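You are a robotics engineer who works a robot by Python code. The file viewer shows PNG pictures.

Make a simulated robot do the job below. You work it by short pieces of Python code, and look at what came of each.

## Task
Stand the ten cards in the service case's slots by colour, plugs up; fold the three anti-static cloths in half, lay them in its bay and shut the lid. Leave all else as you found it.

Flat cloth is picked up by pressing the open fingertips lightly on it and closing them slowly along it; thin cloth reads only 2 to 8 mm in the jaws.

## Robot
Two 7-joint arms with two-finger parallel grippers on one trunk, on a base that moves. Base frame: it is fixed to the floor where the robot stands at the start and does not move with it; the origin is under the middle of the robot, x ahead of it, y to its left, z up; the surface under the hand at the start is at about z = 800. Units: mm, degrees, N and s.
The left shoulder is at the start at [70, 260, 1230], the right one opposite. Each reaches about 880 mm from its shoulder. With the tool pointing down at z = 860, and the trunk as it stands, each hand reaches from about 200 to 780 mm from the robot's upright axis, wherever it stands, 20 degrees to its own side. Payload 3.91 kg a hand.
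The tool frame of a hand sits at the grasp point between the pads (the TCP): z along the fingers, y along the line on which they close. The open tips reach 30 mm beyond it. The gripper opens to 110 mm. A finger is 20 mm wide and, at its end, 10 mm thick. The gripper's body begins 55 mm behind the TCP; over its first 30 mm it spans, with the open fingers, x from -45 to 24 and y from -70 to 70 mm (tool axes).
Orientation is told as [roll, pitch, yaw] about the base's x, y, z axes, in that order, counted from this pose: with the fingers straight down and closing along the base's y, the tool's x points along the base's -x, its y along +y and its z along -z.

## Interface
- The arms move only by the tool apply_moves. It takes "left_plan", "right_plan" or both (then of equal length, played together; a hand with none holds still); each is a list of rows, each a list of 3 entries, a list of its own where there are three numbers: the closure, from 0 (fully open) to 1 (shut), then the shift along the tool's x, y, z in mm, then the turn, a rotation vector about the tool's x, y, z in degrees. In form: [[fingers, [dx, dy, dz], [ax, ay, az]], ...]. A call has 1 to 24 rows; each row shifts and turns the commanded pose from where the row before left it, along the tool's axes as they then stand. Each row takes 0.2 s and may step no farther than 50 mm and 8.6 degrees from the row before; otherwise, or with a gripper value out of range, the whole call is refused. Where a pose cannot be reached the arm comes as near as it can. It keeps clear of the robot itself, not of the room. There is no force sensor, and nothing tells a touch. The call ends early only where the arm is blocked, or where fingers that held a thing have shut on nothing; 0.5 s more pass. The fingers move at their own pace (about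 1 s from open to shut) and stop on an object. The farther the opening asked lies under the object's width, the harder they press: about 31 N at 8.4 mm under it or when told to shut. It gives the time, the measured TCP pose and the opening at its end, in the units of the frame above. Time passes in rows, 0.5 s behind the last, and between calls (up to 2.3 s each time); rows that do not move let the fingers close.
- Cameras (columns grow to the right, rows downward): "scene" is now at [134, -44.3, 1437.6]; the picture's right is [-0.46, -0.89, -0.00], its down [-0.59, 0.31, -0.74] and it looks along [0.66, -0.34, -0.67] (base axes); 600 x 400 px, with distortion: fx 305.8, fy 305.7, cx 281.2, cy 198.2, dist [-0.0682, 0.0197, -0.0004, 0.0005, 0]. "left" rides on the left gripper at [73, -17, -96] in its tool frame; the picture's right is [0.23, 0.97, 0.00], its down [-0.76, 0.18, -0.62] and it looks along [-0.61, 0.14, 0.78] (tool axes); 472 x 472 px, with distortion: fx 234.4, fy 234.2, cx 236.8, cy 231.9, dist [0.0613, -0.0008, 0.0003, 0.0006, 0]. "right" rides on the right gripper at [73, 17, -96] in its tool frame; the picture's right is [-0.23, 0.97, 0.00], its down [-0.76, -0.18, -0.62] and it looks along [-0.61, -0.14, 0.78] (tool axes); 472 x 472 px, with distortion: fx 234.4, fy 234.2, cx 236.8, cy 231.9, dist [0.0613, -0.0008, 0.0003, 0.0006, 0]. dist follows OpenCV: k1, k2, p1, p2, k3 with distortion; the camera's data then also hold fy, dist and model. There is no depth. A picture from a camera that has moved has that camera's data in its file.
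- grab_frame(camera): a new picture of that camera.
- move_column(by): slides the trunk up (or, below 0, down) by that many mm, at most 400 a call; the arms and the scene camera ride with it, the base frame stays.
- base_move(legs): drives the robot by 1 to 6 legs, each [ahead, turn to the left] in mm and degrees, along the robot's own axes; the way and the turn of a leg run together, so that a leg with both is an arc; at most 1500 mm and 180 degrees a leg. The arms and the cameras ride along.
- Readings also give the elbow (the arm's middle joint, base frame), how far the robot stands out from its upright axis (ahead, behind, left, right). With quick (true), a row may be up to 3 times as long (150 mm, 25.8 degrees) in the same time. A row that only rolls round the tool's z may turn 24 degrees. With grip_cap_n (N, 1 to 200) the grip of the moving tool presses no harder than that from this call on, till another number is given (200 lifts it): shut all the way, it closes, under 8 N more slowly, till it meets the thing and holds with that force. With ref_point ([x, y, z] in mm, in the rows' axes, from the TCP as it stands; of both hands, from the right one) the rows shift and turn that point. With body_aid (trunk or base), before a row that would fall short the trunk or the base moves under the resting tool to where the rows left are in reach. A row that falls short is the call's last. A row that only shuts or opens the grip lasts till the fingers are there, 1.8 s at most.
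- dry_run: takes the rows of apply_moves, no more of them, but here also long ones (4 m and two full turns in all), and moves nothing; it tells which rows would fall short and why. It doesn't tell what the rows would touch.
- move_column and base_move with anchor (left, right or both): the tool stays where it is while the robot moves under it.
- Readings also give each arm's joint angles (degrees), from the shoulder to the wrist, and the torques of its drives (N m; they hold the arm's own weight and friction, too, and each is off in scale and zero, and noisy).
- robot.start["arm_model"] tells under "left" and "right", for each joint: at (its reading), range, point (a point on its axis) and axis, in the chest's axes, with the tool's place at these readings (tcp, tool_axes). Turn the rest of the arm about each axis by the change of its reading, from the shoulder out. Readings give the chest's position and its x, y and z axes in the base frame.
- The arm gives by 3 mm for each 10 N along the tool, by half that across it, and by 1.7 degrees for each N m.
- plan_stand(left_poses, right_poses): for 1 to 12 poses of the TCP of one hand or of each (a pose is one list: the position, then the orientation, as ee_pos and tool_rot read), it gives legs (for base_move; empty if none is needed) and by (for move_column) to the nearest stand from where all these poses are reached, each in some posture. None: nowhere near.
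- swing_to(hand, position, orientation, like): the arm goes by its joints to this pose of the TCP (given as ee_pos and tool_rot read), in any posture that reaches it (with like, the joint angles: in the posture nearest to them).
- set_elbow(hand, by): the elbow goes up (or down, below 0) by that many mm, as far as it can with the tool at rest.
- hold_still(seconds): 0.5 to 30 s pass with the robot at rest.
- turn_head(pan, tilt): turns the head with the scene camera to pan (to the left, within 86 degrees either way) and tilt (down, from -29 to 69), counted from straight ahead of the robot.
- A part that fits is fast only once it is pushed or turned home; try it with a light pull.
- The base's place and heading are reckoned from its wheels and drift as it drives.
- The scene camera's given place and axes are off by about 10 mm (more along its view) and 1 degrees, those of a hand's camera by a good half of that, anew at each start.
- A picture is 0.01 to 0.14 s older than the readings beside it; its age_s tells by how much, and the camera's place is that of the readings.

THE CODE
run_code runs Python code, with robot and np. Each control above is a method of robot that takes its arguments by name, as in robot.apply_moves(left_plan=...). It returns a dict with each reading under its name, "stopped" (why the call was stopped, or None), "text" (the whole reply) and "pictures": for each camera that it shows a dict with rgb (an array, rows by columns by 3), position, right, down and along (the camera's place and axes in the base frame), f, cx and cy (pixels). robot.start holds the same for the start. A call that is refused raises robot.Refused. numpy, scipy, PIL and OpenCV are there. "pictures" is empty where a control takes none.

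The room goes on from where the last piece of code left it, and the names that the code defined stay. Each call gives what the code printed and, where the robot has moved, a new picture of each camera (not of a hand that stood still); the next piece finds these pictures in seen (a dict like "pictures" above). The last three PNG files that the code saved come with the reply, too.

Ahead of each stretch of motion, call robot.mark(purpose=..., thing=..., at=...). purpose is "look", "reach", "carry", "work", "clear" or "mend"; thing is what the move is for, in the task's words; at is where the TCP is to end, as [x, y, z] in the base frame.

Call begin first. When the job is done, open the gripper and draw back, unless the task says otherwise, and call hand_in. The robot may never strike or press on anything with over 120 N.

Request:
begin()

```text
The code runs in /workdir/runs/start0.
time_s: 0.0
left_ee_pos: [565.5, 16.5, 1143.8]
left_tool_rot: [0.0, 0.0, 0.0]
left_opening: 109.9
left_joint angles: [118.7, -4.5, -107.8, 66.8, -83.6, 34.0, 158.6]
left_joint torques: [23.05, 4.21, 5.89, -4.56, 0.02, -0.08, 0.03]
left_elbow: [403.0, 201.0, 1402.0]
right_ee_pos: [419.2, -475.6, 1293.1]
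right_tool_rot: [0.1, -0.2, 0.1]
right_opening: 109.9
right_joint angles: [-10.8, 146.4, 13.5, 96.5, -75.1, 53.8, 117.1]
right_joint torques: [10.54, 10.27, 4.67, -6.18, 0.01, 0.03, 0.07]
right_elbow: [159.0, -463.0, 1538.0]
trunk travel left (down, up): [-740.0, 200.0]
robot x, y, heading: [-1.2, 1.0, -0.0]
stands out: [620.0, 280.0, 320.0, 540.0]
chest position: [0.2, -0.3, 1230.3]
chest axes: [[1.0, 0.0, -0.0002], [0.0, 1.0, 0.0002], [0.0002, -0.0002, 1.0]]
head pan, tilt: [-27.7, 42.2]
at 0 s; pictures: scene, right, left
```

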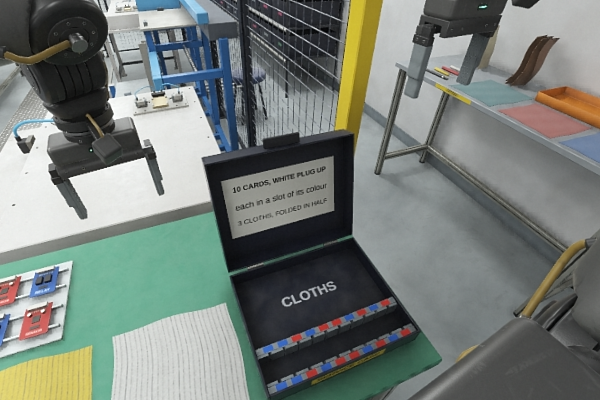

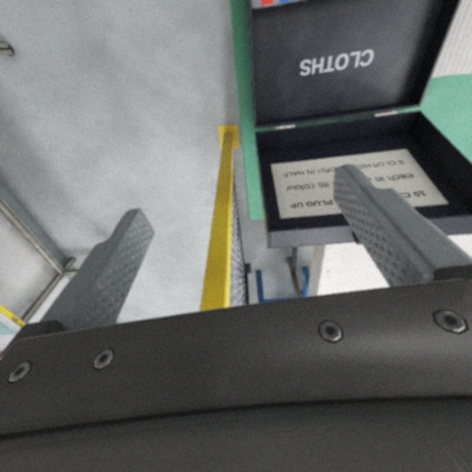

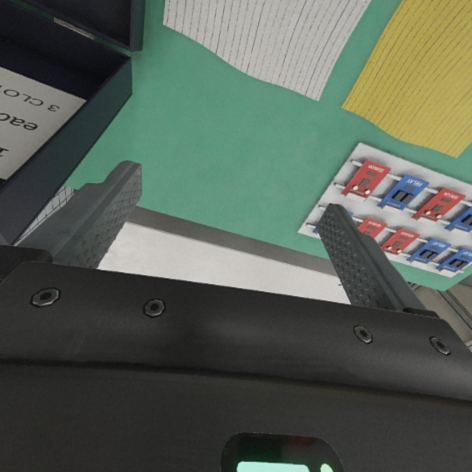

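```python
import json, cv2
from PIL import Image
print(robot.start.keys())
for k,v in robot.start.items():
    if k not in('pictures','text'): print(k, v)
for c,p in robot.start['pictures'].items():
    print(c,{k:v for k,v in p.items() if k!='rgb'})
print([m for m in dir(robot) if not m.startswith('_')])
```

```text
dict_keys(['stopped', 'text', 'time_s', 'left_ee_pos', 'left_tool_rot', 'left_opening', 'left_joint angles', 'left_joint torques', 'left_elbow', 'right_ee_pos', 'right_tool_rot', 'right_opening', 'right_joint angles', 'right_joint torques', 'right_elbow', 'trunk travel left (down, up)', 'robot x, y, heading', 'stands out', 'chest position', 'chest axes', 'head pan, tilt', 'pictures', 'arm_model'])
stopped None
time_s 0.0
left_ee_pos [565.5, 16.5, 1143.8]
left_tool_rot [0.0, 0.0, 0.0]
left_opening 109.9
left_joint angles [118.7, -4.5, -107.8, 66.8, -83.6, 34.0, 158.6]
left_joint torques [23.05, 4.21, 5.89, -4.56, 0.02, -0.08, 0.03]
left_elbow [403.0, 201.0, 1402.0]
right_ee_pos [419.2, -475.6, 1293.1]
right_tool_rot [0.1, -0.2, 0.1]
right_opening 109.9
right_joint angles [-10.8, 146.4, 13.5, 96.5, -75.1, 53.8, 117.1]
right_joint torques [10.54, 10.27, 4.67, -6.18, 0.01, 0.03, 0.07]
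right_elbow [159.0, -463.0, 1538.0]
trunk travel left (down, up) [-740.0, 200.0]
robot x, y, heading [-1.2, 1.0, -0.0]
stands out [620.0, 280.0, 320.0, 540.0]
chest position [0.2, -0.3, 1230.3]
chest axes [[1.0, 0.0, -0.0002], [0.0, 1.0, 0.0002], [0.0002, -0.0002, 1.0]]
head pan, tilt [-27.7, 42.2]
arm_model {'left': {'at': [118.69, -4.46, -107.84, 66.82, -83.64, 34.02, 158.65], 'range': [[-66.0, 170.0], [-23.0, 147.0], [-147.0, 147.0], [2.0, 144.0], [-84.0, 84.0], [-115.0, 115.0], [-172.0, 172.0]], 'point': [[69.8, 188.0, 0.0], [69.8, 260.4, 0.0], [169.1, 251.6, 54.4], [403.3, 201.6, 171.8], [524.6, 1.4, 168.0], [565.0, 17.1, 103.8], [565.1, 17.1, 48.8]], 'axis': [[0.0, -1.0, 0.0002], [-0.4802, 0.0002, 0.8772], [-0.8745, 0.0777, -0.4788], [0.478, 0.3052, -0.8236], [-0.7716, -0.3022, -0.5598], [-0.3642, 0.9313, -0.0008], [-0.0006, 0.0006, 1.0]], 'slides': [False, False, False, False, False, False, False], 'tcp': [565.1, 17.0, -86.2], 'tool_axes': [[-1.0, -0.0001, -0.0006], [-0.0001, 1.0, -0.0006], [0.0006, -0.0006, -1.0]]}, 'right': {'at': [-10.8, 146.43, 13.53, 96.5, -75.06, 53.8, 117.1], 'range': [[-66.0, 170.0], [-23.0, 147.0], [-147.0, 147.0], [2.0, 144.0], [-84.0, 84.0], [-115.0, 115.0], [-172.0, 172.0]], 'point': [[69.8, -187.5, 0.1], [69.8, -259.9, 0.1], [87.5, -322.7, 93.1], [159.2, -463.0, 308.2], [389.2, -419.9, 299.0], [417.9, -475.5, 253.2], [418.2, -475.4, 198.2]], 'axis': [[0.0, -1.0, 0.0002], [-0.9823, 0.0, 0.1873], [0.1561, -0.5528, 0.8186], [-0.1291, 0.8102, 0.5718], [0.266, -0.5272, 0.8071], [0.8898, 0.4564, 0.0049], [0.0045, 0.0021, -1.0]], 'slides': [False, False, False, False, False, False, False], 'tcp': [418.8, -475.1, 63.2], 'tool_axes': [[-1.0, -0.0009, -0.0045], [-0.0009, 1.0, 0.002], [0.0045, 0.0021, -1.0]]}}
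scene {'position': array([ 134. ,  -44.3, 1437.6]), 'right': array([-4.647e-01, -8.855e-01, -1.000e-04]), 'down': array([-0.5949,  0.3123, -0.7407]), 'along': array([ 0.6559, -0.3441, -0.6719]), 'f': 305.8, 'cx': 281.2, 'cy': 198.2, 'fy': 305.7, 'dist': array([-0.0682,  0.0197, -0.0004,  0.0005,  0.    ]), 'model': 'radial', 'age_s': 0.039}
right {'position': array([ 346.2, -458.7, 1388.2]), 'right': array([0.2278, 0.9736, 0.0028]), 'down': array([ 0.7578, -0.1792,  0.6274]), 'along': array([ 0.6113, -0.1409, -0.7787]), 'f': 234.4, 'cx': 236.8, 'cy': 231.9, 'fy': 234.2, 'dist': array([ 0.0613, -0.0008,  0.0003,  0.0006,  0.    ]), 'model': 'radial', 'age_s': 0.021}
left {'position': array([ 4.9280e+02, -5.0000e-01,  1.2393e+03]), 'right': array([-0.2258,  0.9742, -0.0012]), 'down': array([0.7607, 0.177 , 0.6244]), 'along': array([ 0.6086,  0.1401, -0.7811]), 'f': 234.4, 'cx': 236.8, 'cy': 231.9, 'fy': 234.2, 'dist': array([ 0.0613, -0.0008,  0.0003,  0.0006,  0.    ]), 'model': 'radial', 'age_s': 0.057}
['Refused', 'start']
at 0 s; pictures: none, as the robot has not moved
```

```python
import pickle
from scipy.spatial.transform import Rotation as Rot
R0=np.array([[-1,0,0],[0,1,0],[0,0,-1.]])
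def rpy2R(r): return Rot.from_euler('xyz',r,degrees=True).as_matrix()@R0
def R2rpy(R): return Rot.from_matrix(R@R0.T).as_euler('xyz',degrees=True)
def camK(p): return np.array([[p['f'],0,p['cx']],[0,p.get('fy',p['f']),p['cy']],[0,0,1.]])
def camR(p): return np.array([p['right'],p['down'],p['along']],float)
def ray(p,uv):
    n=cv2.undistortPointsIter(np.array(uv,float).reshape(-1,1,2),camK(p),np.array(p['dist'],float),None,None,(3,50,1e-9)).reshape(-1,2)
    d=np.c_[n,np.ones(len(n))]@camR(p)
    return d/np.linalg.norm(d,axis=1,keepdims=True)
def hit(p,uv,z):
    d=ray(p,uv); o=np.array(p['position'],float)
    t=(z-o[2])/d[:,2]
    return o+d*t[:,None]
def proj(p,P):
    P=np.array(P,float).reshape(-1,3)
    Q=(P-np.array(p['position']))@camR(p).T
    uv,_=cv2.projectPoints(Q,np.zeros(3),np.zeros(3),camK(p),np.array(p['dist'],float))
    return uv.reshape(-1,2)
def tri(obs):
    A=np.zeros((3,3));b=np.zeros(3)
    for p,uv in obs:
        d=ray(p,[uv])[0];o=np.array(p['position'],float)
        M=np.eye(3)-np.outer(d,d);A+=M;b+=M@o
    X=np.linalg.solve(A,b)
    return X,[np.round(proj(p,X)[0]-uv,1) for p,uv in obs]
def save(p,name,s=2,box=None,grid=0):
    im=p['rgb'] if isinstance(p,dict) else p
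    x0,y0=0,0
    if box: x0,y0,x1,y1=box; im=im[y0:y1,x0:x1]
    im=cv2.resize(np.ascontiguousarray(im),None,fx=s,fy=s,interpolation=cv2.INTER_CUBIC)
    if grid:
        H,W=im.shape[:2]
        for x in range((x0//grid+1)*grid,x0+int(W/s),grid):
            X=int((x-x0+.5)*s);cv2.line(im,(X,0),(X,8),(255,255,0),1);cv2.putText(im,str(x),(X-10,20),0,.35,(255,255,0),1)
        for y in range((y0//grid+1)*grid,y0+int(H/s),grid):
            Y=int((y-y0+.5)*s);cv2.line(im,(0,Y),(8,Y),(255,255,0),1);cv2.putText(im,str(y),(10,Y+4),0,.35,(255,255,0),1)
    Image.fromarray(im).save(name)
np.set_printoptions(precision=1,suppress=True,linewidth=160)
P={}
P['s0']=robot.start['pictures']['scene'];P['l0']=robot.start['pictures']['left'];P['r0']=robot.start['pictures']['right']
robot.mark(purpose='look',thing='cards and cloths on the bench',at=[565,16,1144])
r=robot.turn_head(pan=25,tilt=52)
print(r['text'])
P['s1']=robot.grab_frame(camera='scene')['pictures']['scene']
save(P['s1'],'a.png',2)
save(P['s0'],'b.png',4,(180,120,460,400))
```

```text
time_s: 1.6
left_ee_pos: [565.5, 16.5, 1143.8]
left_tool_rot: [0.0, 0.0, 0.0]
left_opening: 109.9
left_joint angles: [118.7, -4.5, -107.8, 66.8, -83.6, 34.0, 158.6]
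left_joint torques: [22.42, 3.8, 6.45, -4.56, 0.01, 0.01, 0.09]
left_elbow: [403.0, 201.0, 1402.0]
right_ee_pos: [419.2, -475.6, 1293.1]
right_tool_rot: [0.1, -0.2, 0.0]
right_opening: 109.9
right_joint angles: [-10.8, 146.4, 13.5, 96.5, -75.1, 53.8, 117.1]
right_joint torques: [10.32, 9.73, 4.61, -5.57, -0.11, 0.04, 0.1]
right_elbow: [159.0, -463.0, 1538.0]
trunk travel left (down, up): [-740.0, 200.0]
robot x, y, heading: [-1.2, 1.0, -0.0]
stands out: [620.0, 280.0, 320.0, 540.0]
chest position: [0.2, -0.3, 1230.3]
chest axes: [[1.0, 0.0, -0.0002], [0.0, 1.0, 0.0002], [0.0002, -0.0002, 1.0]]
head pan, tilt: [25.0, 52.1]
at 2 s; pictures: scene, a.png, b.png
```

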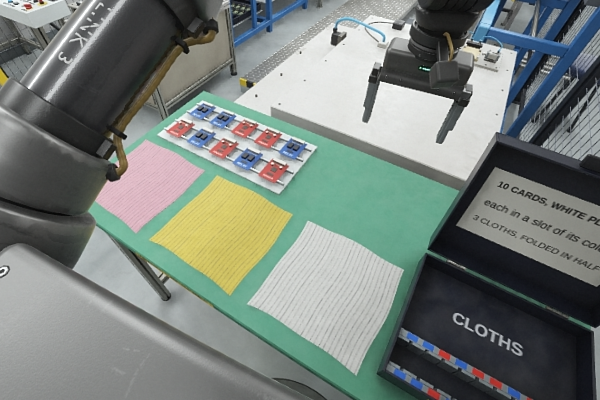

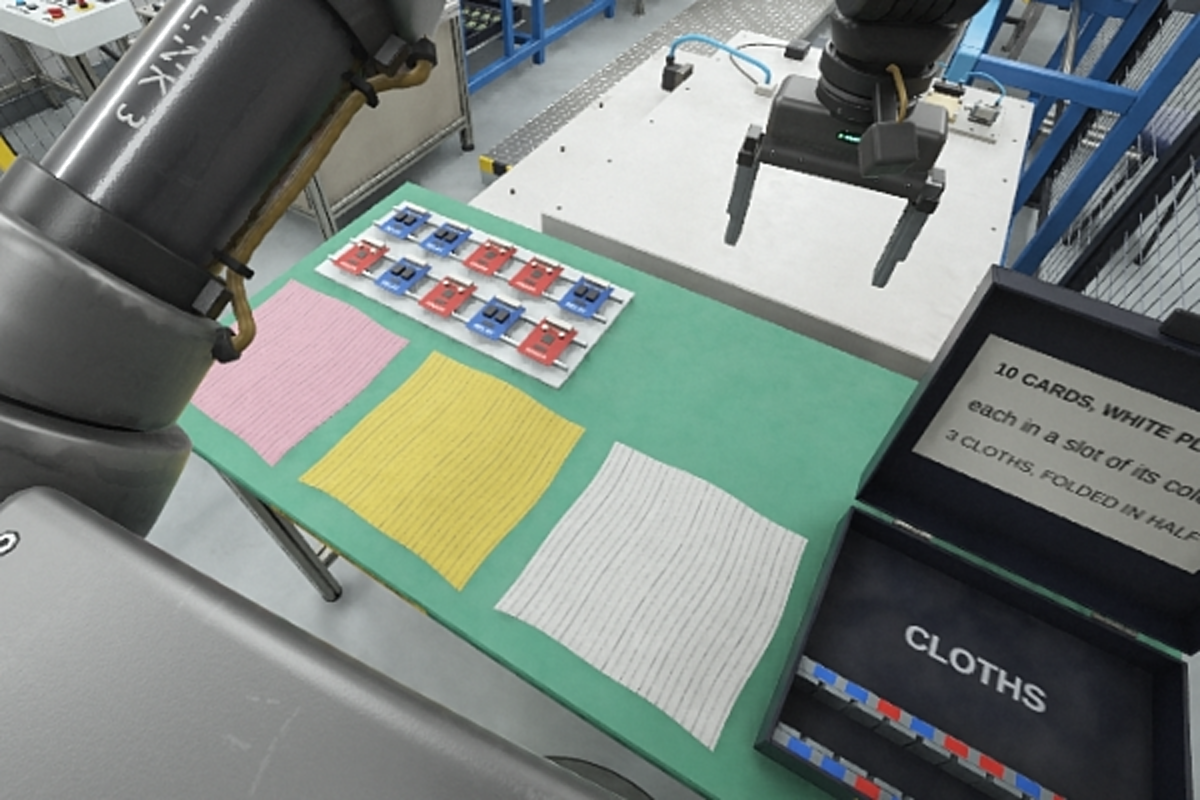

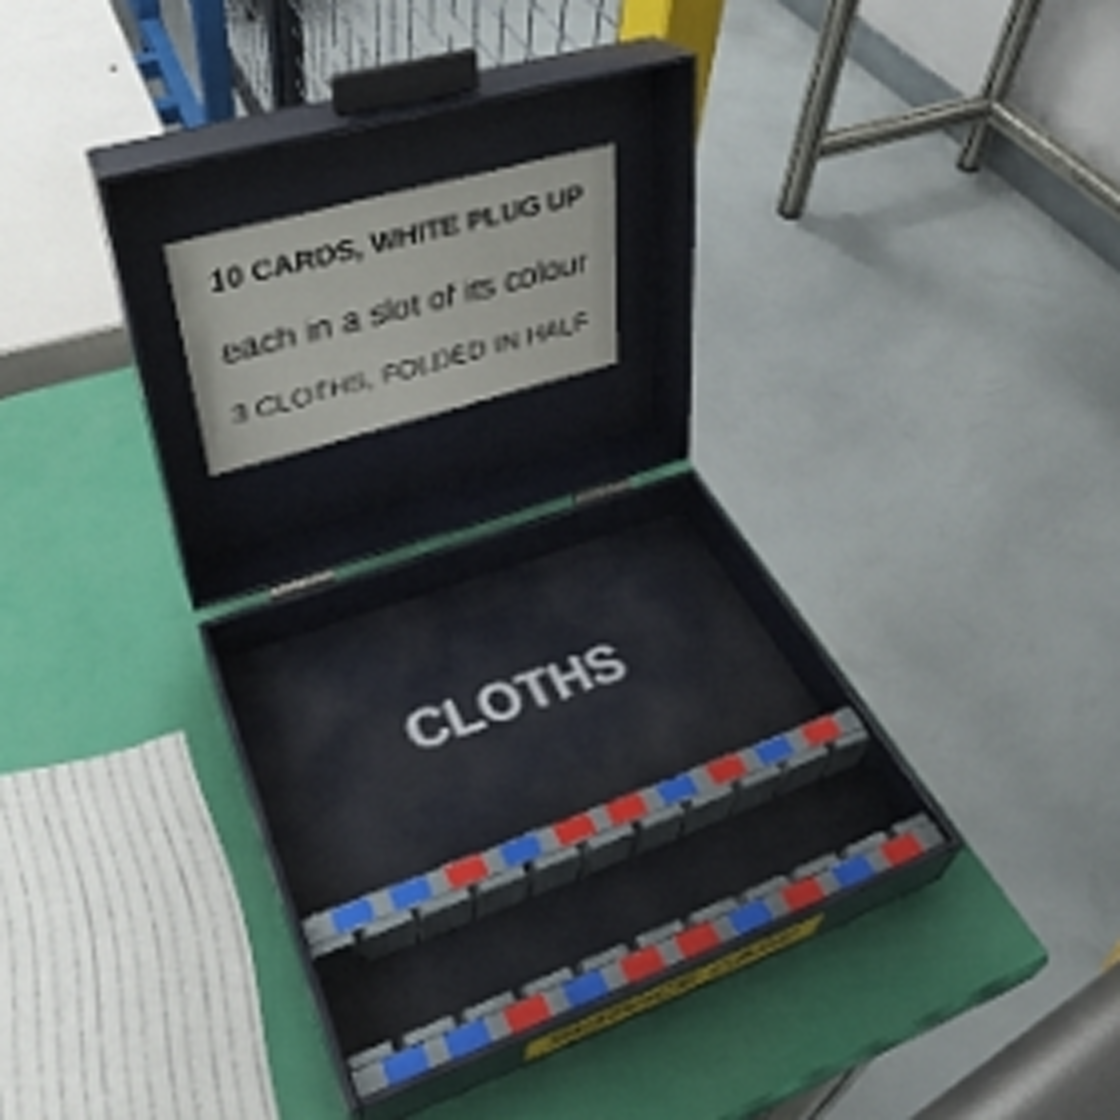

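```python
save(P['s1'],'a.png',7,(150,90,325,205),10)
save(P['l0'],'b.png',6,(290,130,472,300),10)
p=P['s1']
print('white',hit(p,[(308,221),(404,269),(357,375),(247,304)],800))
print('yellow',hit(p,[(217,175),(293,214),(230,295),(149,240)],800))
print('pink',hit(p,[(146,140),(204,170),(136,233),(96,201)],800))
print('tray',hit(p,[(203,100),(317,147),(279,194),(157,135)],800))
print('table',hit(p,[(204,91),(460,190),(355,399),(97,225)],800))
p=P['l0']
print('white',hit(p,[(163,24),(319,100)],800))
print('yellow',hit(p,[(341,107),(457,157)],800))
print('tray',hit(p,[(360,142),(297,232)],800))
print(tri([(P['s1'],(308,221)),(P['l0'],(319,100))]))
print(tri([(P['s1'],(404,269)),(P['l0'],(163,24)),(P['s0'],(226,303))]))
print(tri([(P['s1'],(279,194)),(P['l0'],(360,142))]))
print(tri([(P['s1'],(317,147)),(P['l0'],(297,232))]))
```

```text
white [[529.9 151.6 800. ]
 [501.  -89.3 800. ]
 [256.4 -55.2 800. ]
 [287.7 188.  800. ]]
yellow [[564.9 435.1 800. ]
 [533.6 193.1 800. ]
 [289.2 229.2 800. ]
 [320.7 470.8 800. ]]
pink [[596.2 715.3 800. ]
 [565.6 478.6 800. ]
 [322.2 512.4 800. ]
 [352.1 677.4 800. ]]
tray [[845.  672.5 800. ]
 [786.4 225.9 800. ]
 [576.4 251.8 800. ]
 [629.1 698.9 800. ]]
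table [[ 893.3  701.2  800. ]
 [ 794.9 -183.7  800. ]
 [ 218.5  -63.2  800. ]
 [ 297.5  617.8  800. ]]
white [[ 503.6 -102.1  800. ]
 [ 537.2  146.3  800. ]]
yellow [[539.  186.  800. ]
 [572.7 430.7 800. ]]
tray [[582.7 247.4 800. ]
 [802.8 218.4 800. ]]
(array([539.2, 153. , 784.7]), [array([0.5, 0.4]), array([0.7, 0.5])])
(array([503.1, -96. , 797.6]), [array([2.8, 0.8]), array([5.1, 1.3]), array([ 0.1, -0.3])])
(array([585.8, 255.9, 786.3]), [array([0.2, 0.2]), array([0.3, 0.3])])
(array([833.2, 239.7, 756.4]), [array([-0.1, -0.2]), array([-0.1, -0.1])])
at 2 s; pictures: a.png, b.png
```

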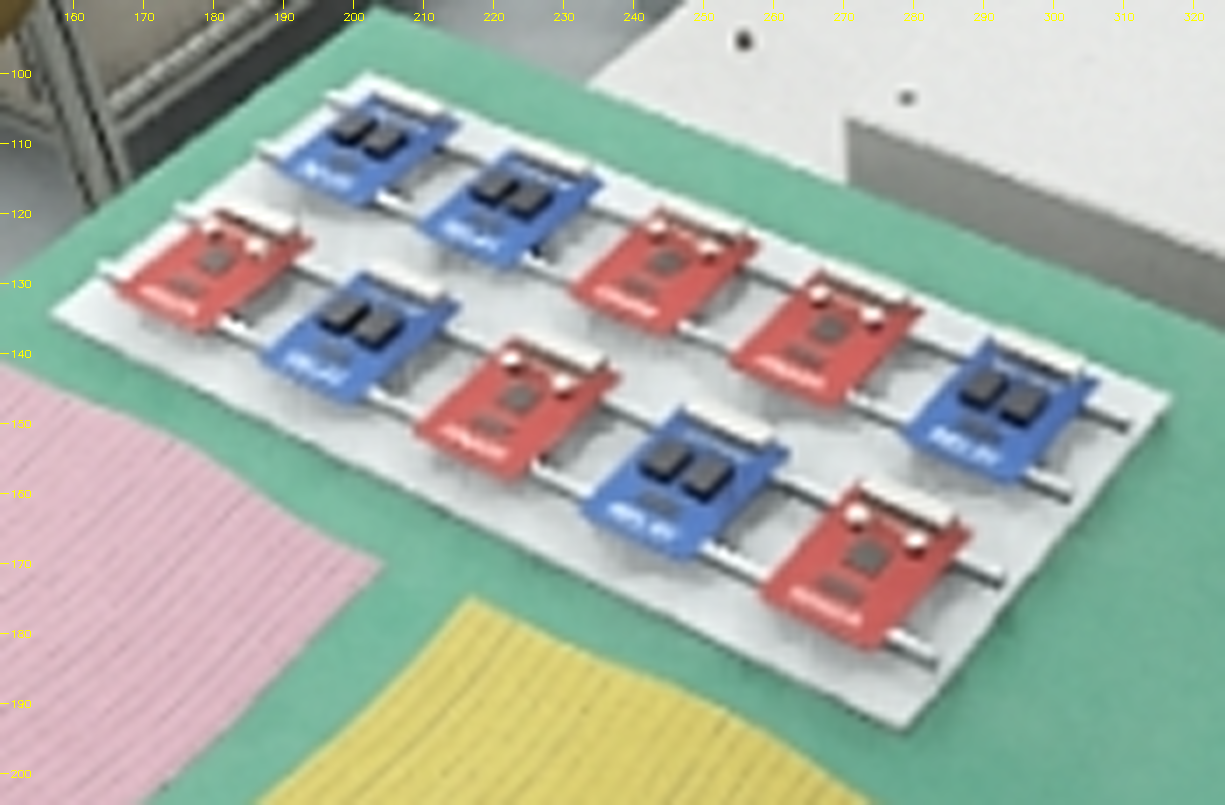

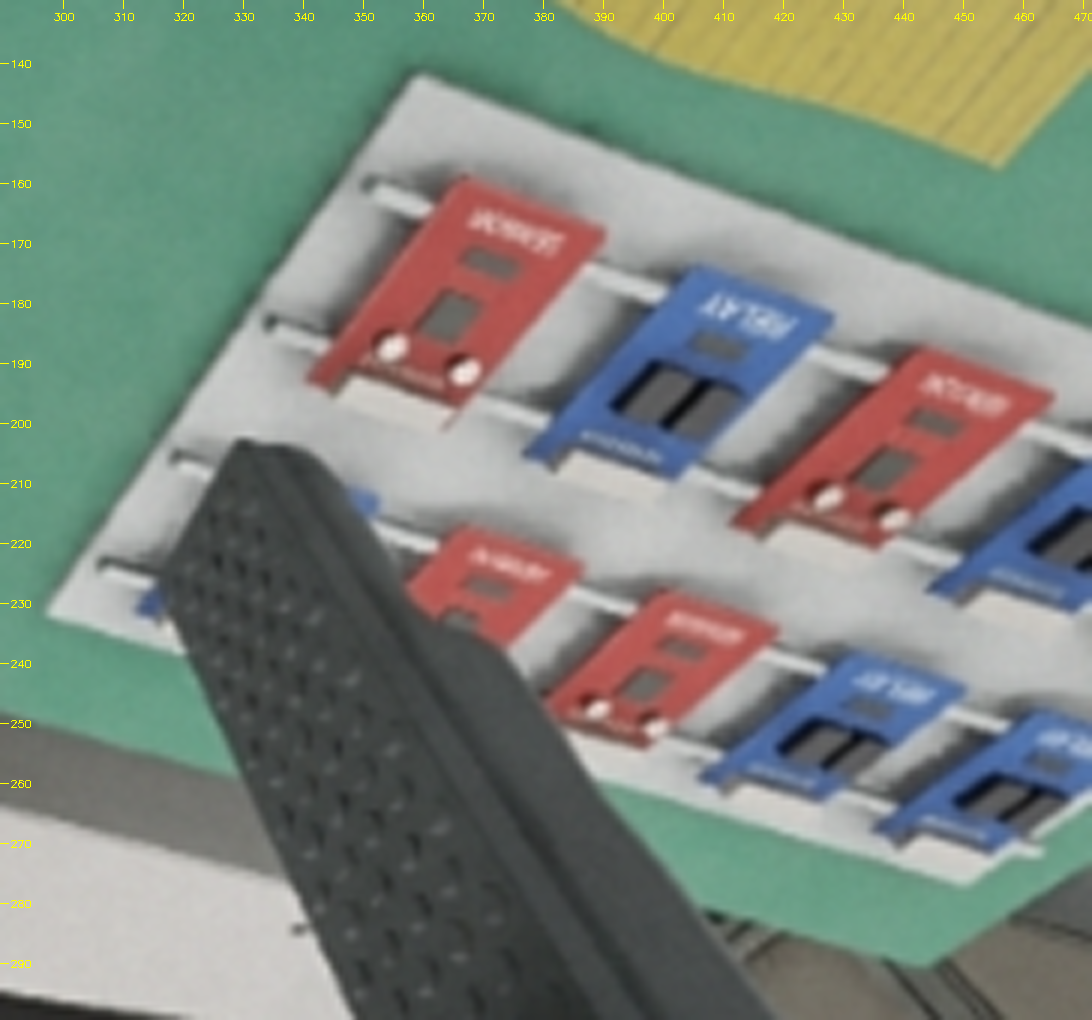

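```python
robot.mark(purpose='look',thing="service case's slots",at=[565,16,1144])
r=robot.turn_head(pan=-38,tilt=62)
P['s2']=robot.grab_frame(camera='scene')['pictures']['scene']
print({k:v for k,v in P['s2'].items() if k!='rgb'})
save(P['s2'],'a.png',2,None,20)
save(P['r0'],'b.png',4,(222,0,472,260),10)
save(P['l0'],'c.png',4,(0,0,200,260),10)
```

```text
{'position': array([ 106.6,  -44.1, 1408.7]), 'right': array([-0.6, -0.8, -0. ]), 'down': array([-0.7,  0.5, -0.5]), 'along': array([ 0.4, -0.3, -0.9]), 'f': 305.8, 'cx': 281.2, 'cy': 198.2, 'fy': 305.7, 'dist': array([-0.1,  0. , -0. ,  0. ,  0. ]), 'model': 'radial', 'age_s': 0.034}
at 3 s; pictures: scene, a.png, b.png, c.png
```

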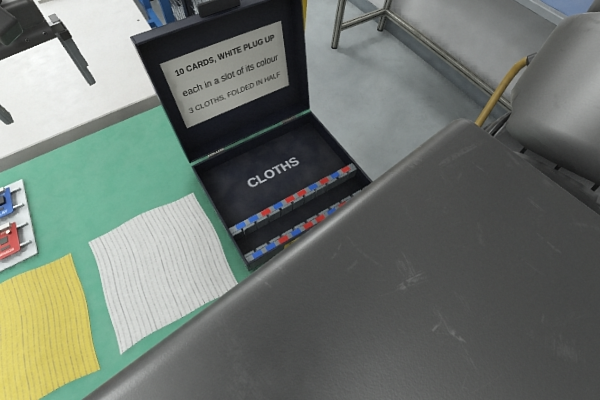

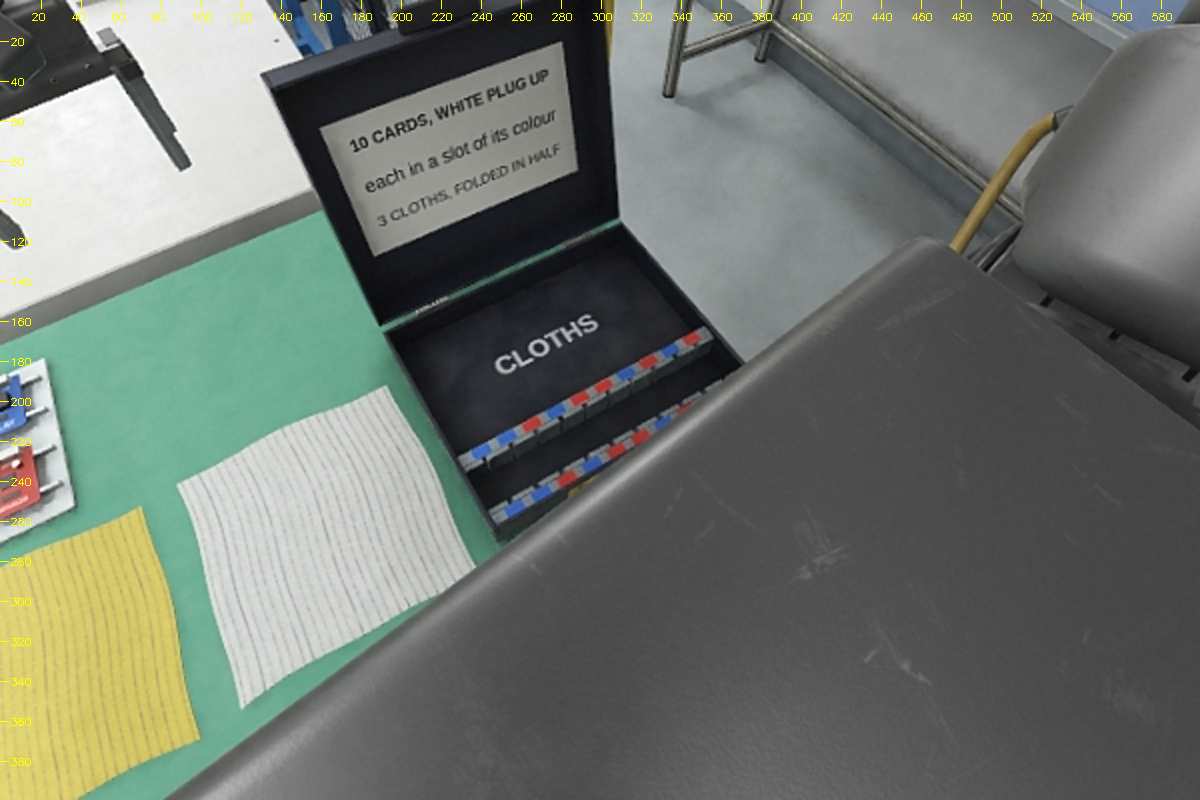

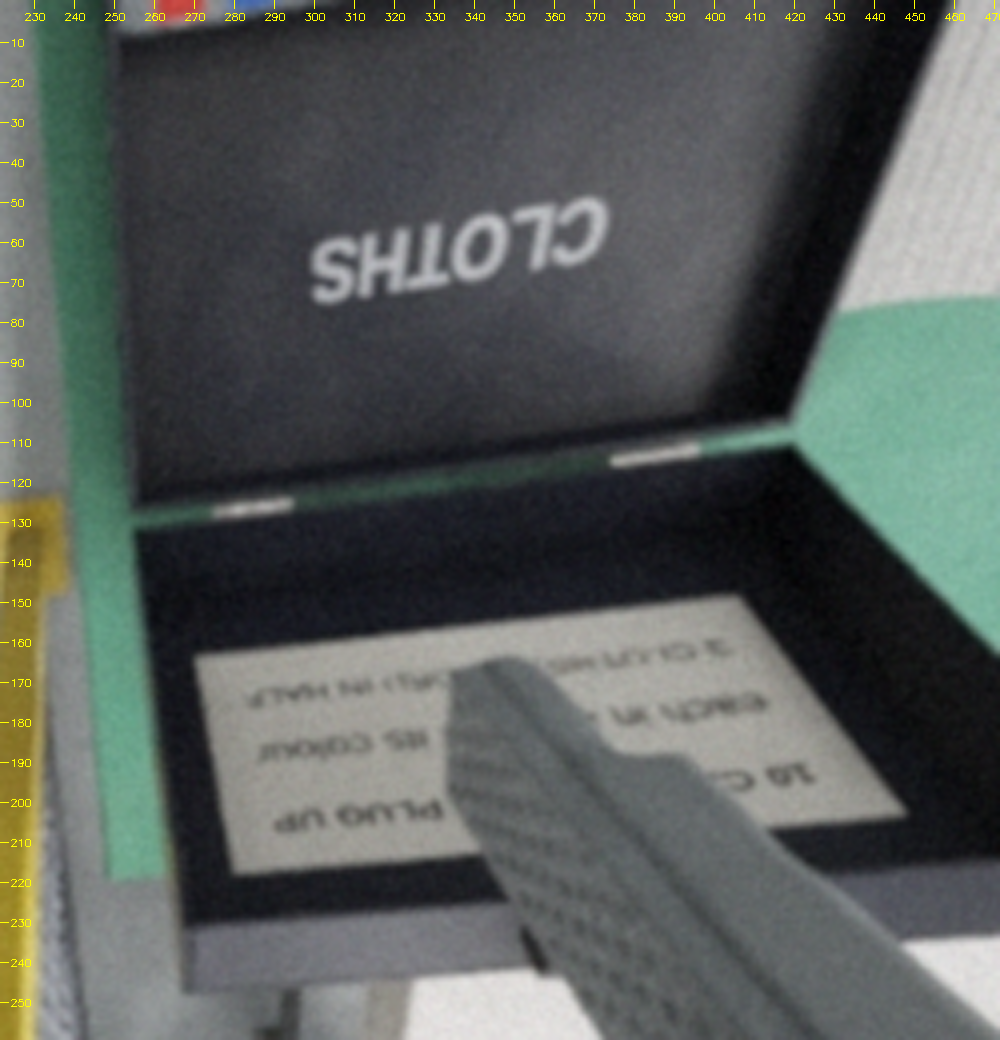

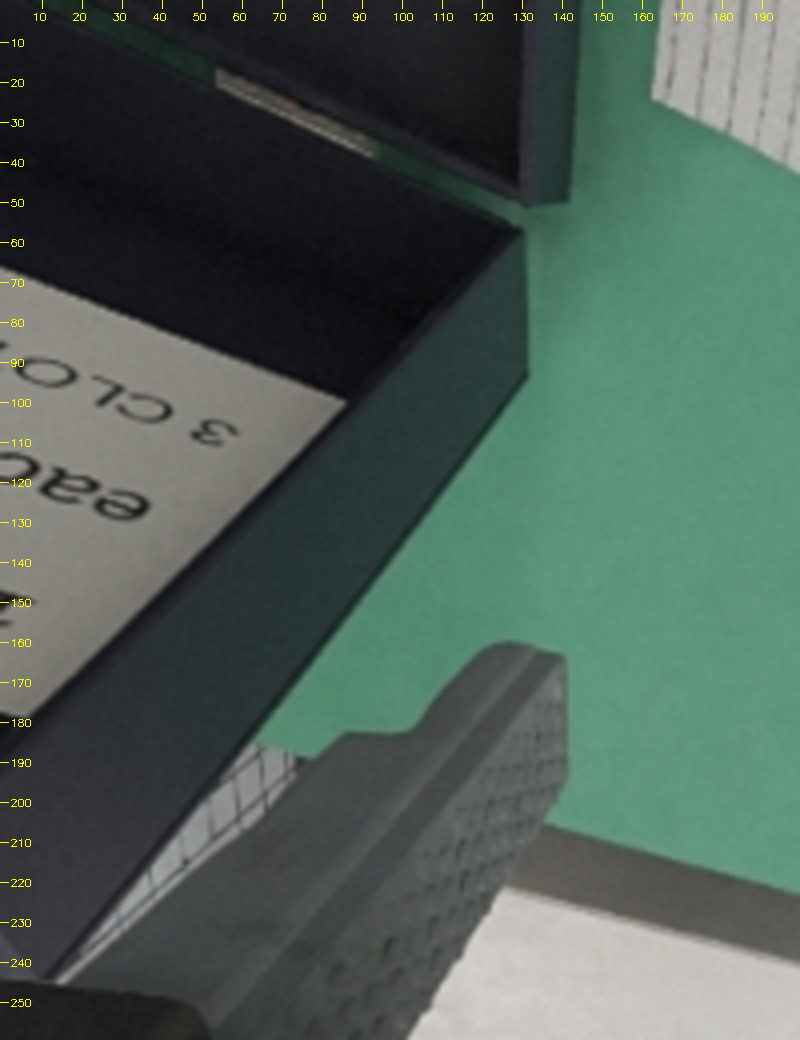

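```python
np.set_printoptions(precision=1,suppress=True,linewidth=160)
print('base back-left top',tri([(P['s0'],(230.0,276.0)),(P['s1'],(426.5,252)),(P['s2'],(192.5,167)),(P['r0'],(418.5,104)),(P['l0'],(130,50))]))
print('base back-right top',tri([(P['s0'],(353.0,237.5)),(P['s2'],(311,111)),(P['r0'],(254.5,127))]))
print('label TL',tri([(P['s0'],(220.8,181)),(P['s2'],(159.5,64)),(P['r0'],(447.5,203))]))
print('label TR',tri([(P['s0'],(333.5,155.5)),(P['s2'],(281,20.5)),(P['r0'],(279.5,218))]))
print('label BL',tri([(P['s0'],(232,238.5)),(P['s2'],(186.5,127.5)),(P['r0'],(406,148)),(P['l0'],(86,100))]))
print('label BR',tri([(P['s0'],(334,210.5)),(P['s2'],(288.5,85)),(P['r0'],(270,163))]))
print('lid TR inner',tri([(P['s0'],(353.5,134)),(P['r0'],(267,231))]))
print('C of cloths',tri([(P['s0'],(281,300.5)),(P['s2'],(247,182)),(P['r0'],(373.5,57))]))
print('S of cloths',tri([(P['s0'],(336.5,286.5)),(P['s2'],(299,161)),(P['r0'],(299,67))]))
print('red last',tri([(P['s0'],(385,302.5)),(P['s2'],(345.5,168.5)),(P['r0'],(266.5,0))]))
save(P['s0'],'a.png',7,(245,280,430,400),10)
save(P['s2'],'b.png',7,(215,150,390,280),10)
```

```text
base back-left top (array([ 537.1, -124.6,  838.8]), [array([0.4, 0.3]), array([2.8, 1.3]), array([-0.1, -2.4]), array([ 0.1, -0.5]), array([8.1, 1.5])])
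base back-right top (array([ 504.8, -451.7,  826. ]), [array([0.4, 1. ]), array([ 0.5, -0.4]), array([0.7, 1.1])])
label TL (array([ 640.2, -163.2, 1030.8]), [array([-0.9, -0.2]), array([-1.4, -2.5]), array([-2.4, -3.1])])
label TR (array([ 617.5, -438.9, 1020. ]), [array([-0.4,  0.5]), array([-0.6, -1.6]), array([-0.9, -1.2])])
label BL (array([ 594.5, -161.5,  895.8]), [array([ 1.6, -1.1]), array([ 1. , -3.1]), array([ 0.8, -1.8]), array([9.1, 1.2])])
label BR (array([ 574.1, -432. ,  873.4]), [array([0.1, 1. ]), array([ 0.5, -0.6]), array([0.5, 0.8])])
lid TR inner (array([ 589.5, -464.7, 1088.9]), [array([-0.3, -0.3]), array([-0.3, -0.5])])
C of cloths (array([ 442.8, -206.5,  805.6]), [array([0.3, 1.5]), array([ 0.4, -0.7]), array([0.5, 1.1])])
S of cloths (array([ 421.9, -344.4,  792. ]), [array([-0.1,  0.8]), array([ 0.1, -0.7]), array([-0. ,  0.1])])
red last (array([ 320.1, -397.8,  829.8]), [array([0.9, 1.4]), array([ 1. , -0.5]), array([1.6, 3. ])])
at 3 s; pictures: a.png, b.png
```

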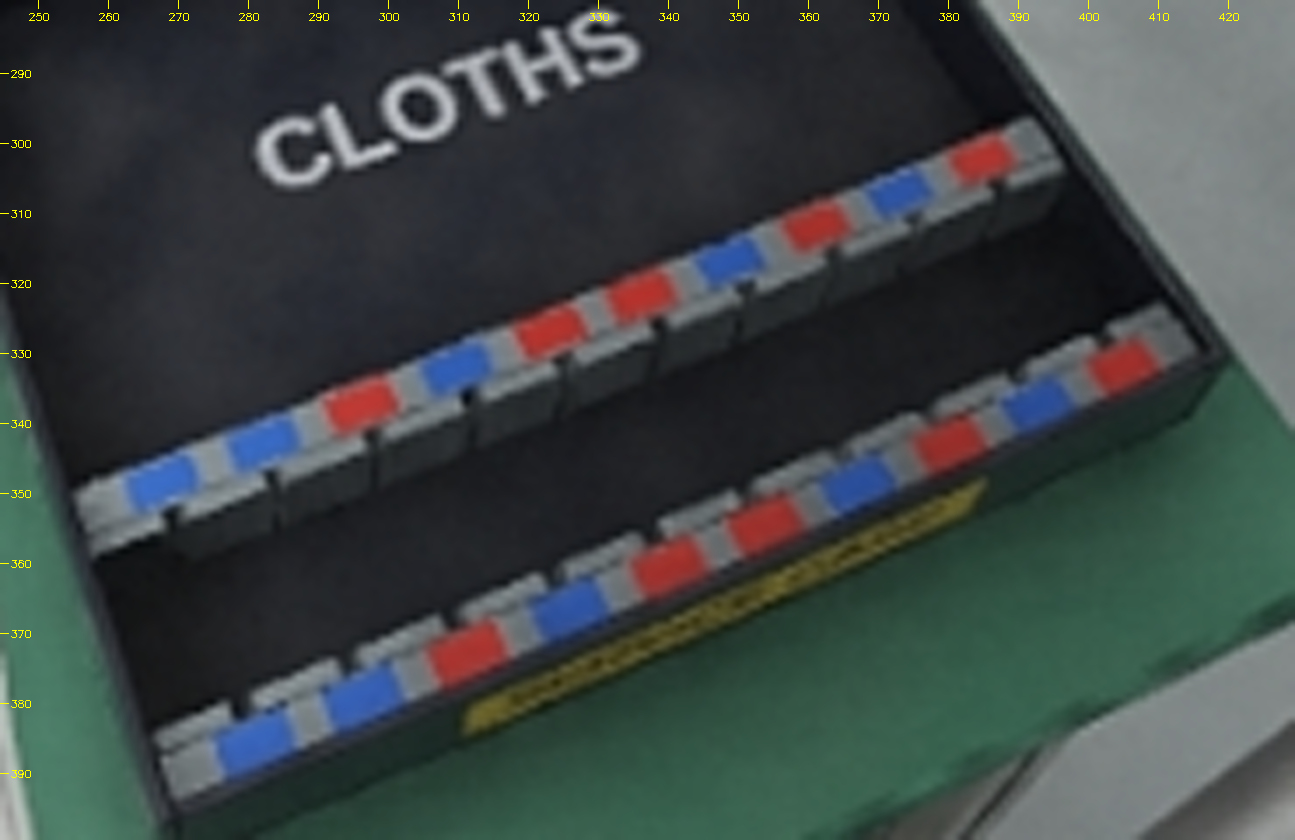

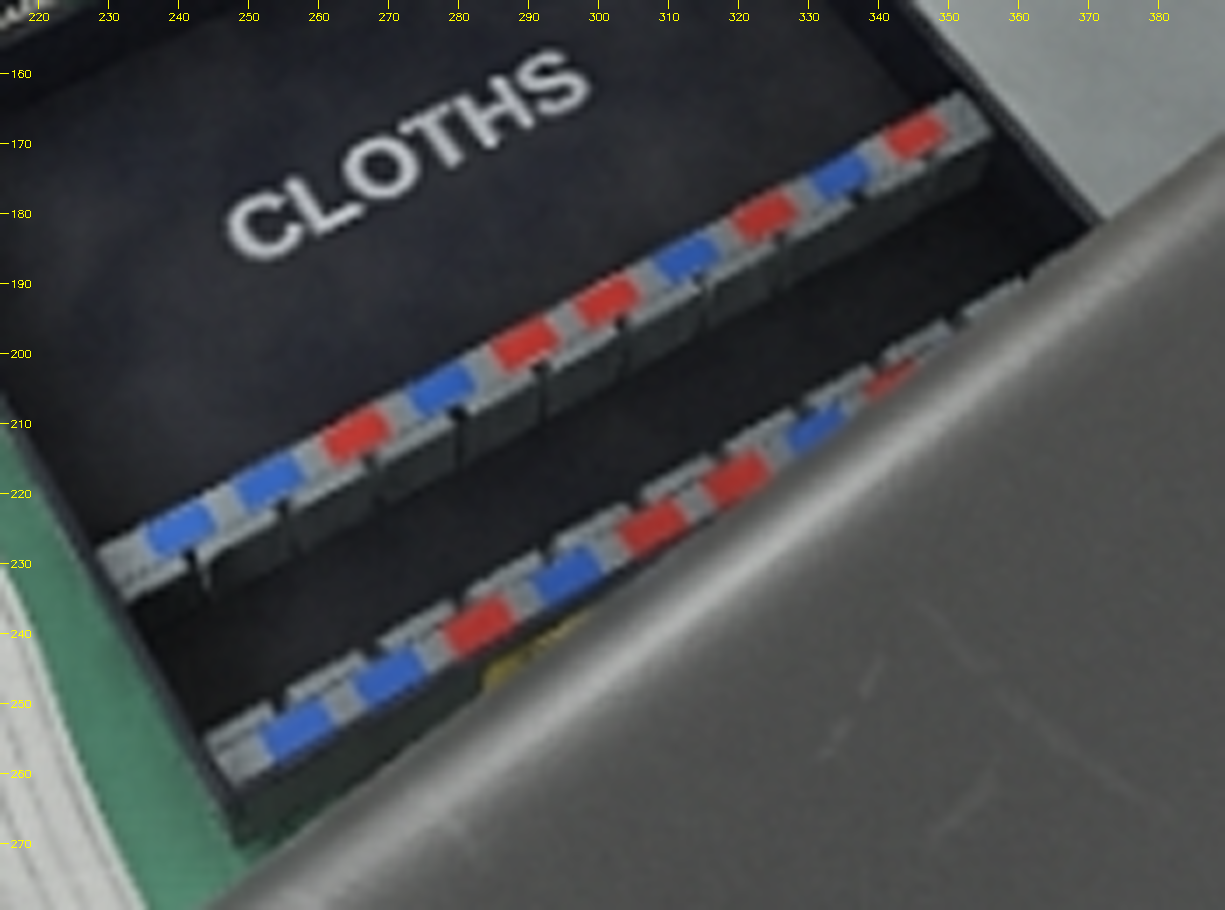

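```python
from scipy.optimize import least_squares
AM=robot.start['arm_model']
def rotm(a,t):
    K=np.array([[0,-a[2],a[1]],[a[2],0,-a[0]],[-a[1],a[0],0]]);return np.eye(3)+np.sin(t)*K+(1-np.cos(t))*K@K
ARM={}
for h in AM:
    m=AM[h];ax=np.array(m['axis'],float);ax/=np.linalg.norm(ax,axis=1,keepdims=True)
    U,_,Vt=np.linalg.svd(np.array(m['tool_axes']).T)
    ARM[h]=dict(at=np.array(m['at']),rg=np.array(m['range']),pt=np.array(m['point'],float),ax=ax,tcp=np.array(m['tcp']),R=U@Vt)
def fk(h,q,full=False):
    m=ARM[h];R=np.eye(3);t=np.zeros(3);pts=[];axs=[]
    for i in range(7):
        pts.append(R@m['pt'][i]+t);axs.append(R@m['ax'][i])
        Ri=rotm(m['ax'][i],np.radians(q[i]-m['at'][i]));ti=m['pt'][i]-Ri@m['pt'][i]
        t=R@ti+t;R=R@Ri
    p=R@m['tcp']+t;Rt=R@m['R']
    return (p,Rt,np.array(pts),np.array(axs)) if full else (p,Rt)
def ik(h,p,R,q0,it=60,marg=2,wn=0.0):
    m=ARM[h];q=np.array(q0,float);lo=m['rg'][:,0]+marg;hi=m['rg'][:,1]-marg;q=np.clip(q,lo,hi)
    for k in range(it):
        pp,RR,pts,axs=fk(h,q,True)
        e=np.r_[p-pp,200*Rot.from_matrix(R@RR.T).as_rotvec()]
        if np.linalg.norm(e)<0.2 and (wn==0 or k>15):break
        J=np.r_[np.cross(axs,pp-pts).T,200*axs.T]
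        ne=np.linalg.norm(e); 
        if ne>80:e=e*80/ne
        free=np.ones(7,bool)
        for _ in range(4):
            Jf=J*free;Ji=Jf.T@np.linalg.inv(Jf@Jf.T+25*np.eye(6));dq=np.degrees(Ji@e)
            if wn and k<it-8:
                mid=(lo+hi)/2;x=(q-mid)/((hi-lo)/2);g=-wn*x**5*free
                dq+=g-np.linalg.pinv(Jf)@(Jf@g)
            bad=free&(((q<=lo+1e-6)&(dq<0))|((q>=hi-1e-6)&(dq>0)))
            if not bad.any():break
            free&=~bad
        q=np.clip(q+dq,lo,hi)
    pp,RR=fk(h,q)
    return q,np.linalg.norm(np.r_[p-pp,200*Rot.from_matrix(R@RR.T).as_rotvec()])
for h in ARM:
    print(h,fk(h,np.zeros(7),True))
    print(fk(h,[0,0,0,90,0,0,0],True))
p=P['s1']
for z in(815,):
  print('card near R1',hit(p,[(272.5,159),(288,165.5),(273.5,182),(258,174)],z))
  print('card far B1',hit(p,[(291,138),(307,144),(294,158.5),(278,151)],z))
  print('card near 5',hit(p,[(181,119),(194,124),(178,137),(165.5,131)],z))
  print('card far 5',hit(p,[(203,103),(215,107),(201,119),(188,114)],z))
  print('rail ends',hit(p,[(283,184),(292.5,172),(302,160.5),(310.5,150)],z-2))
p=P['l0']
print(hit(p,[(340,193),(363.5,201),(390.5,167.5),(366,158.5)],815))
print(hit(p,[(350,160),(333.5,183),(318,205),(306,223)],813))
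p=P['s0']
print('back marks',hit(p,[(267.5,348),(384.7,302)],835),'front',hit(p,[(281,386),(404.7,331.7)],835))
print('slots',hit(p,[(269,352.5),(387,305.5),(279,381),(402,327.5)],835))
print('corners',hit(p,[(269,397),(420,330),(230,276),(353,237.5)],838))
```

```text
left (array([  69.9,  260.2, -878. ]), array([[-1., -0.,  0.],
       [-0.,  1., -0.],
       [-0., -0., -1.]]), array([[  69.8,  188. ,    0. ],
       [  69.8,  260.4,   -0. ],
       [  69.9,  260.4, -113.6],
       [ 100.9,  260.3, -378.5],
       [  70. ,  260.3, -610.5],
       [  70. ,  260.3, -688. ],
       [  70. ,  260.3, -743. ]]), array([[ 0., -1.,  0.],
       [ 1.,  0.,  0.],
       [-0.,  0.,  1.],
       [ 0., -1.,  0.],
       [ 1.,  0.,  0.],
       [ 0., -1.,  0.],
       [-0.,  0.,  1.]]))
(array([ 600.4,  260.4, -409.5]), array([[ 0., -0.,  1.],
       [-0.,  1.,  0.],
       [-1., -0.,  0.]]), array([[  69.8,  188. ,    0. ],
       [  69.8,  260.4,   -0. ],
       [  69.9,  260.4, -113.6],
       [ 100.9,  260.3, -378.5],
       [ 333. ,  260.3, -409.4],
       [ 410.4,  260.4, -409.4],
       [ 465.4,  260.4, -409.4]]), array([[ 0., -1.,  0.],
       [ 1.,  0.,  0.],
       [-0.,  0.,  1.],
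       [ 0., -1.,  0.],
       [-0.,  0.,  1.],
       [ 0., -1.,  0.],
       [-1., -0., -0.]]))
right (array([  69.8, -260. , -878. ]), array([[-1., -0.,  0.],
       [-0.,  1., -0.],
       [-0., -0., -1.]]), array([[  69.8, -187.5,    0.1],
       [  69.8, -259.9,    0.1],
       [  69.8, -259.9, -113.5],
       [ 100.8, -260. , -378.3],
       [  69.8, -260. , -610.4],
       [  69.8, -260. , -688. ],
       [  69.8, -260. , -743. ]]), array([[ 0., -1.,  0.],
       [-1., -0., -0.],
       [ 0., -0., -1.],
       [ 0., -1.,  0.],
       [-1., -0., -0.],
       [ 0., -1.,  0.],
       [ 0., -0., -1.]]))
(array([ 600.5, -259.9, -409.3]), array([[ 0., -0.,  1.],
       [-0.,  1.,  0.],
       [-1., -0.,  0.]]), array([[  69.8, -187.5,    0.1],
       [  69.8, -259.9,    0.1],
       [  69.8, -259.9, -113.5],
       [ 100.8, -260. , -378.3],
       [ 332.9, -260. , -409.3],
       [ 410.5, -259.9, -409.3],
       [ 465.5, -259.9, -409.3]]), array([[ 0., -1.,  0.],
       [-1., -0., -0.],
       [ 0., -0., -1.],
       [ 0., -1.,  0.],
       [ 0., -0., -1.],
       [ 0., -1.,  0.],
       [ 1.,  0.,  0.]]))
card near R1 [[671.5 316.7 815. ]
 [666.9 267.  815. ]
 [596.  276.9 815. ]
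 [604.  327.1 815. ]]
card far B1 [[774.4 305.6 815. ]
 [770.1 252.4 815. ]
 [698.8 262.9 815. ]
 [707.3 316.7 815. ]]
card near 5 [[711.4 662.6 815. ]
 [707.7 609.2 815. ]
 [636.3 617.5 815. ]
 [643.  670.7 815. ]]
card far 5 [[813.2 647.1 815. ]
 [810.7 597.4 815. ]
 [737.9 603.4 815. ]
 [742.2 657.5 815. ]]
rail ends [[601.8 252.1 813. ]
 [651.6 246.7 813. ]
 [702.9 240.3 813. ]
 [752.7 234.4 813. ]]
[[678.  255.9 815. ]
 [684.7 311.3 815. ]
 [609.8 318.4 815. ]
 [603.6 265.6 815. ]]
[[612.6 240.4 813. ]
 [661.3 233.7 813. ]
 [715.  226.8 813. ]
 [764.7 221.5 813. ]]
back marks [[ 354.4 -130.   835. ]
 [ 323.2 -395.6  835. ]] front [[ 283.  -121.9  835. ]
 [ 253.  -386.9  835. ]]
slots [[ 345.4 -128.8  835. ]
 [ 314.5 -394.4  835. ]
 [ 292.  -122.6  835. ]
 [ 262.3 -388.3  835. ]]
corners [[ 276.4  -95.   838. ]
 [ 240.  -415.   838. ]
 [ 538.9 -124.2  838. ]
 [ 500.7 -444.7  838. ]]
at 3 s; pictures: none, as the robot has not moved
```

```python
import time
TH=np.radians(-6.8)
def Rz(t): return np.array([[np.cos(t),-np.sin(t),0],[np.sin(t),np.cos(t),0],[0,0,1.]])
T=Rz(TH)  # table axes in base
def tb(p): return np.array(p,float)@T   # base->table
for n,p in dict(c1=(638,293,815),c5=(678,638,815),f1=(741,282,815),f5=(780,624,815),s1=(319,-126,835),s10=(288,-391,835),e1=(218.5,-63.2,800),e2=(297.5,617.8,800)).items(): print(n,tb(p))
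print('leg',tb(hit(P['s1'],[(166,297)],0)),'yellow',tb(hit(P['s1'],[(135,255),(213,303)],0)))
for z in(150,250,350):print('base',z,hit(P['s1'],[(275,378),(300,383),(326,398)],z))
print('table corner FR',tb(hit(P['s0'],[(442,359)],800)),'far R',tb(hit(P['r0'],[(248,219)],800)))
for z in (1280,1310,1340): print('chest',z,hit(P['s2'],[(85,399),(300,235),(460,120),(599,200)],z))
def Rpick(a,s=1):
    a=np.radians(a);z=np.array([-np.sin(a),0,-np.cos(a)]);x=s*np.array([np.cos(a),0,-np.sin(a)]);return np.c_[x,np.cross(z,x),z]
def Rplace(a,s=1,d=1):
    a=np.radians(a);z=np.array([0,-d*np.cos(a),-np.sin(a)]);x=s*np.array([0,-d*np.sin(a),np.cos(a)]);return np.c_[x,np.cross(z,x),z]
rng=np.random.default_rng(0)
def ikany(h,p,R,seeds=(),n=6):
    best=(None,1e9)
    for q0 in list(seeds)+[rng.uniform(ARM[h]['rg'][:,0],ARM[h]['rg'][:,1])*0.8 for _ in range(n)]:
        q,e=ik(h,p,R,q0,40,4)
        if e<best[1]:best=(q,e)
        if e<0.5:break
    return best
t0=time.time()
cardsT=[(600,366),(600,713),(702,366),(702,713)];slotsT=[(332,-87),(332,-355)]
def evalstand(X,Y,hd,zc,a,s):
    Rb=Rz(np.radians(hd));o=np.array([X,Y,zc]);out=[];seed=[np.array([60,30,-30,60,0,0,0.])]
    for c in cardsT:
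        R=Rpick(a,s);p=np.array([c[0]+8,c[1],815])-25*R[:,2]
        q,e=ikany('left',Rb.T@(p-o),Rb.T@R,seed,3);out.append((q,e));seed=[q]
    for c in slotsT:
        R=Rplace(a,s);p=np.array([c[0],c[1],855])-25*R[:,2]
        q,e=ikany('left',Rb.T@(p-o),Rb.T@R,seed,3);out.append((q,e));seed=[q]
    return out
for hd in(-20,-45,-70):
  for Y in (250,400):
    for zc in (1130,1230):
      o=evalstand(20,Y,hd,zc,25,1);print(hd,Y,zc,[int(e) for q,e in o])
print(time.time()-t0)
```

```text
c1 [598.8 366.5 815. ]
c5 [597.7 713.8 815. ]
f1 [702.4 367.8 815. ]
f5 [700.6 712.  815. ]
s1 [331.7 -87.3 835. ]
s10 [ 332.3 -354.1  835. ]
e1 [224.4 -36.9 800. ]
e2 [222.3 648.7 800. ]
leg [[265.1 787.1   0. ]] yellow [[ 339.8 1086.6    0. ]
 [ 364.2  578.2    0. ]]
base 150 [[256.3 121.6 150. ]
 [280.   31.9 150. ]
 [274.7 -71.  150. ]]
base 250 [[246.1 114.8 250. ]
 [267.9  32.2 250. ]
 [263.1 -62.6 250. ]]
base 350 [[235.9 108.  350. ]
 [255.9  32.4 350. ]
 [251.4 -54.3 350. ]]
table corner FR [[ 231.1 -408.5  800. ]] far R [[ 822.3 -425.5  800. ]]
chest 1280 [[ 139.    21.8 1280. ]
 [ 140.7  -81.3 1280. ]
 [ 138.1 -197.1 1280. ]
 [  62.1 -211.1 1280. ]]
chest 1310 [[ 131.4    6.4 1310. ]
 [ 132.8  -72.6 1310. ]
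 [ 130.7 -161.5 1310. ]
 [  72.5 -172.2 1310. ]]
chest 1340 [[ 123.9   -8.9 1340. ]
 [ 124.8  -64.  1340. ]
 [ 123.4 -125.8 1340. ]
 [  82.8 -133.3 1340. ]]
-20 250 1130 [0, 0, 98, 3, 60, 121]
-20 250 1230 [0, 0, 50, 12, 21, 148]
-20 400 1130 [0, 0, 48, 42, 0, 280]
-20 400 1230 [0, 0, 93, 97, 0, 280]
-45 250 1130 [0, 0, 0, 0, 0, 0]
-45 250 1230 [0, 0, 0, 0, 0, 0]
-45 400 1130 [0, 0, 0, 0, 0, 156]
-45 400 1230 [0, 0, 0, 0, 0, 99]
-70 250 1130 [0, 0, 0, 0, 316, 0]
-70 250 1230 [0, 0, 0, 48, 0, 0]
-70 400 1130 [0, 0, 0, 0, 14, 0]
-70 400 1230 [0, 0, 0, 0, 0, 0]
3.1654751300811768
at 3 s; pictures: none, as the robot has not moved
```

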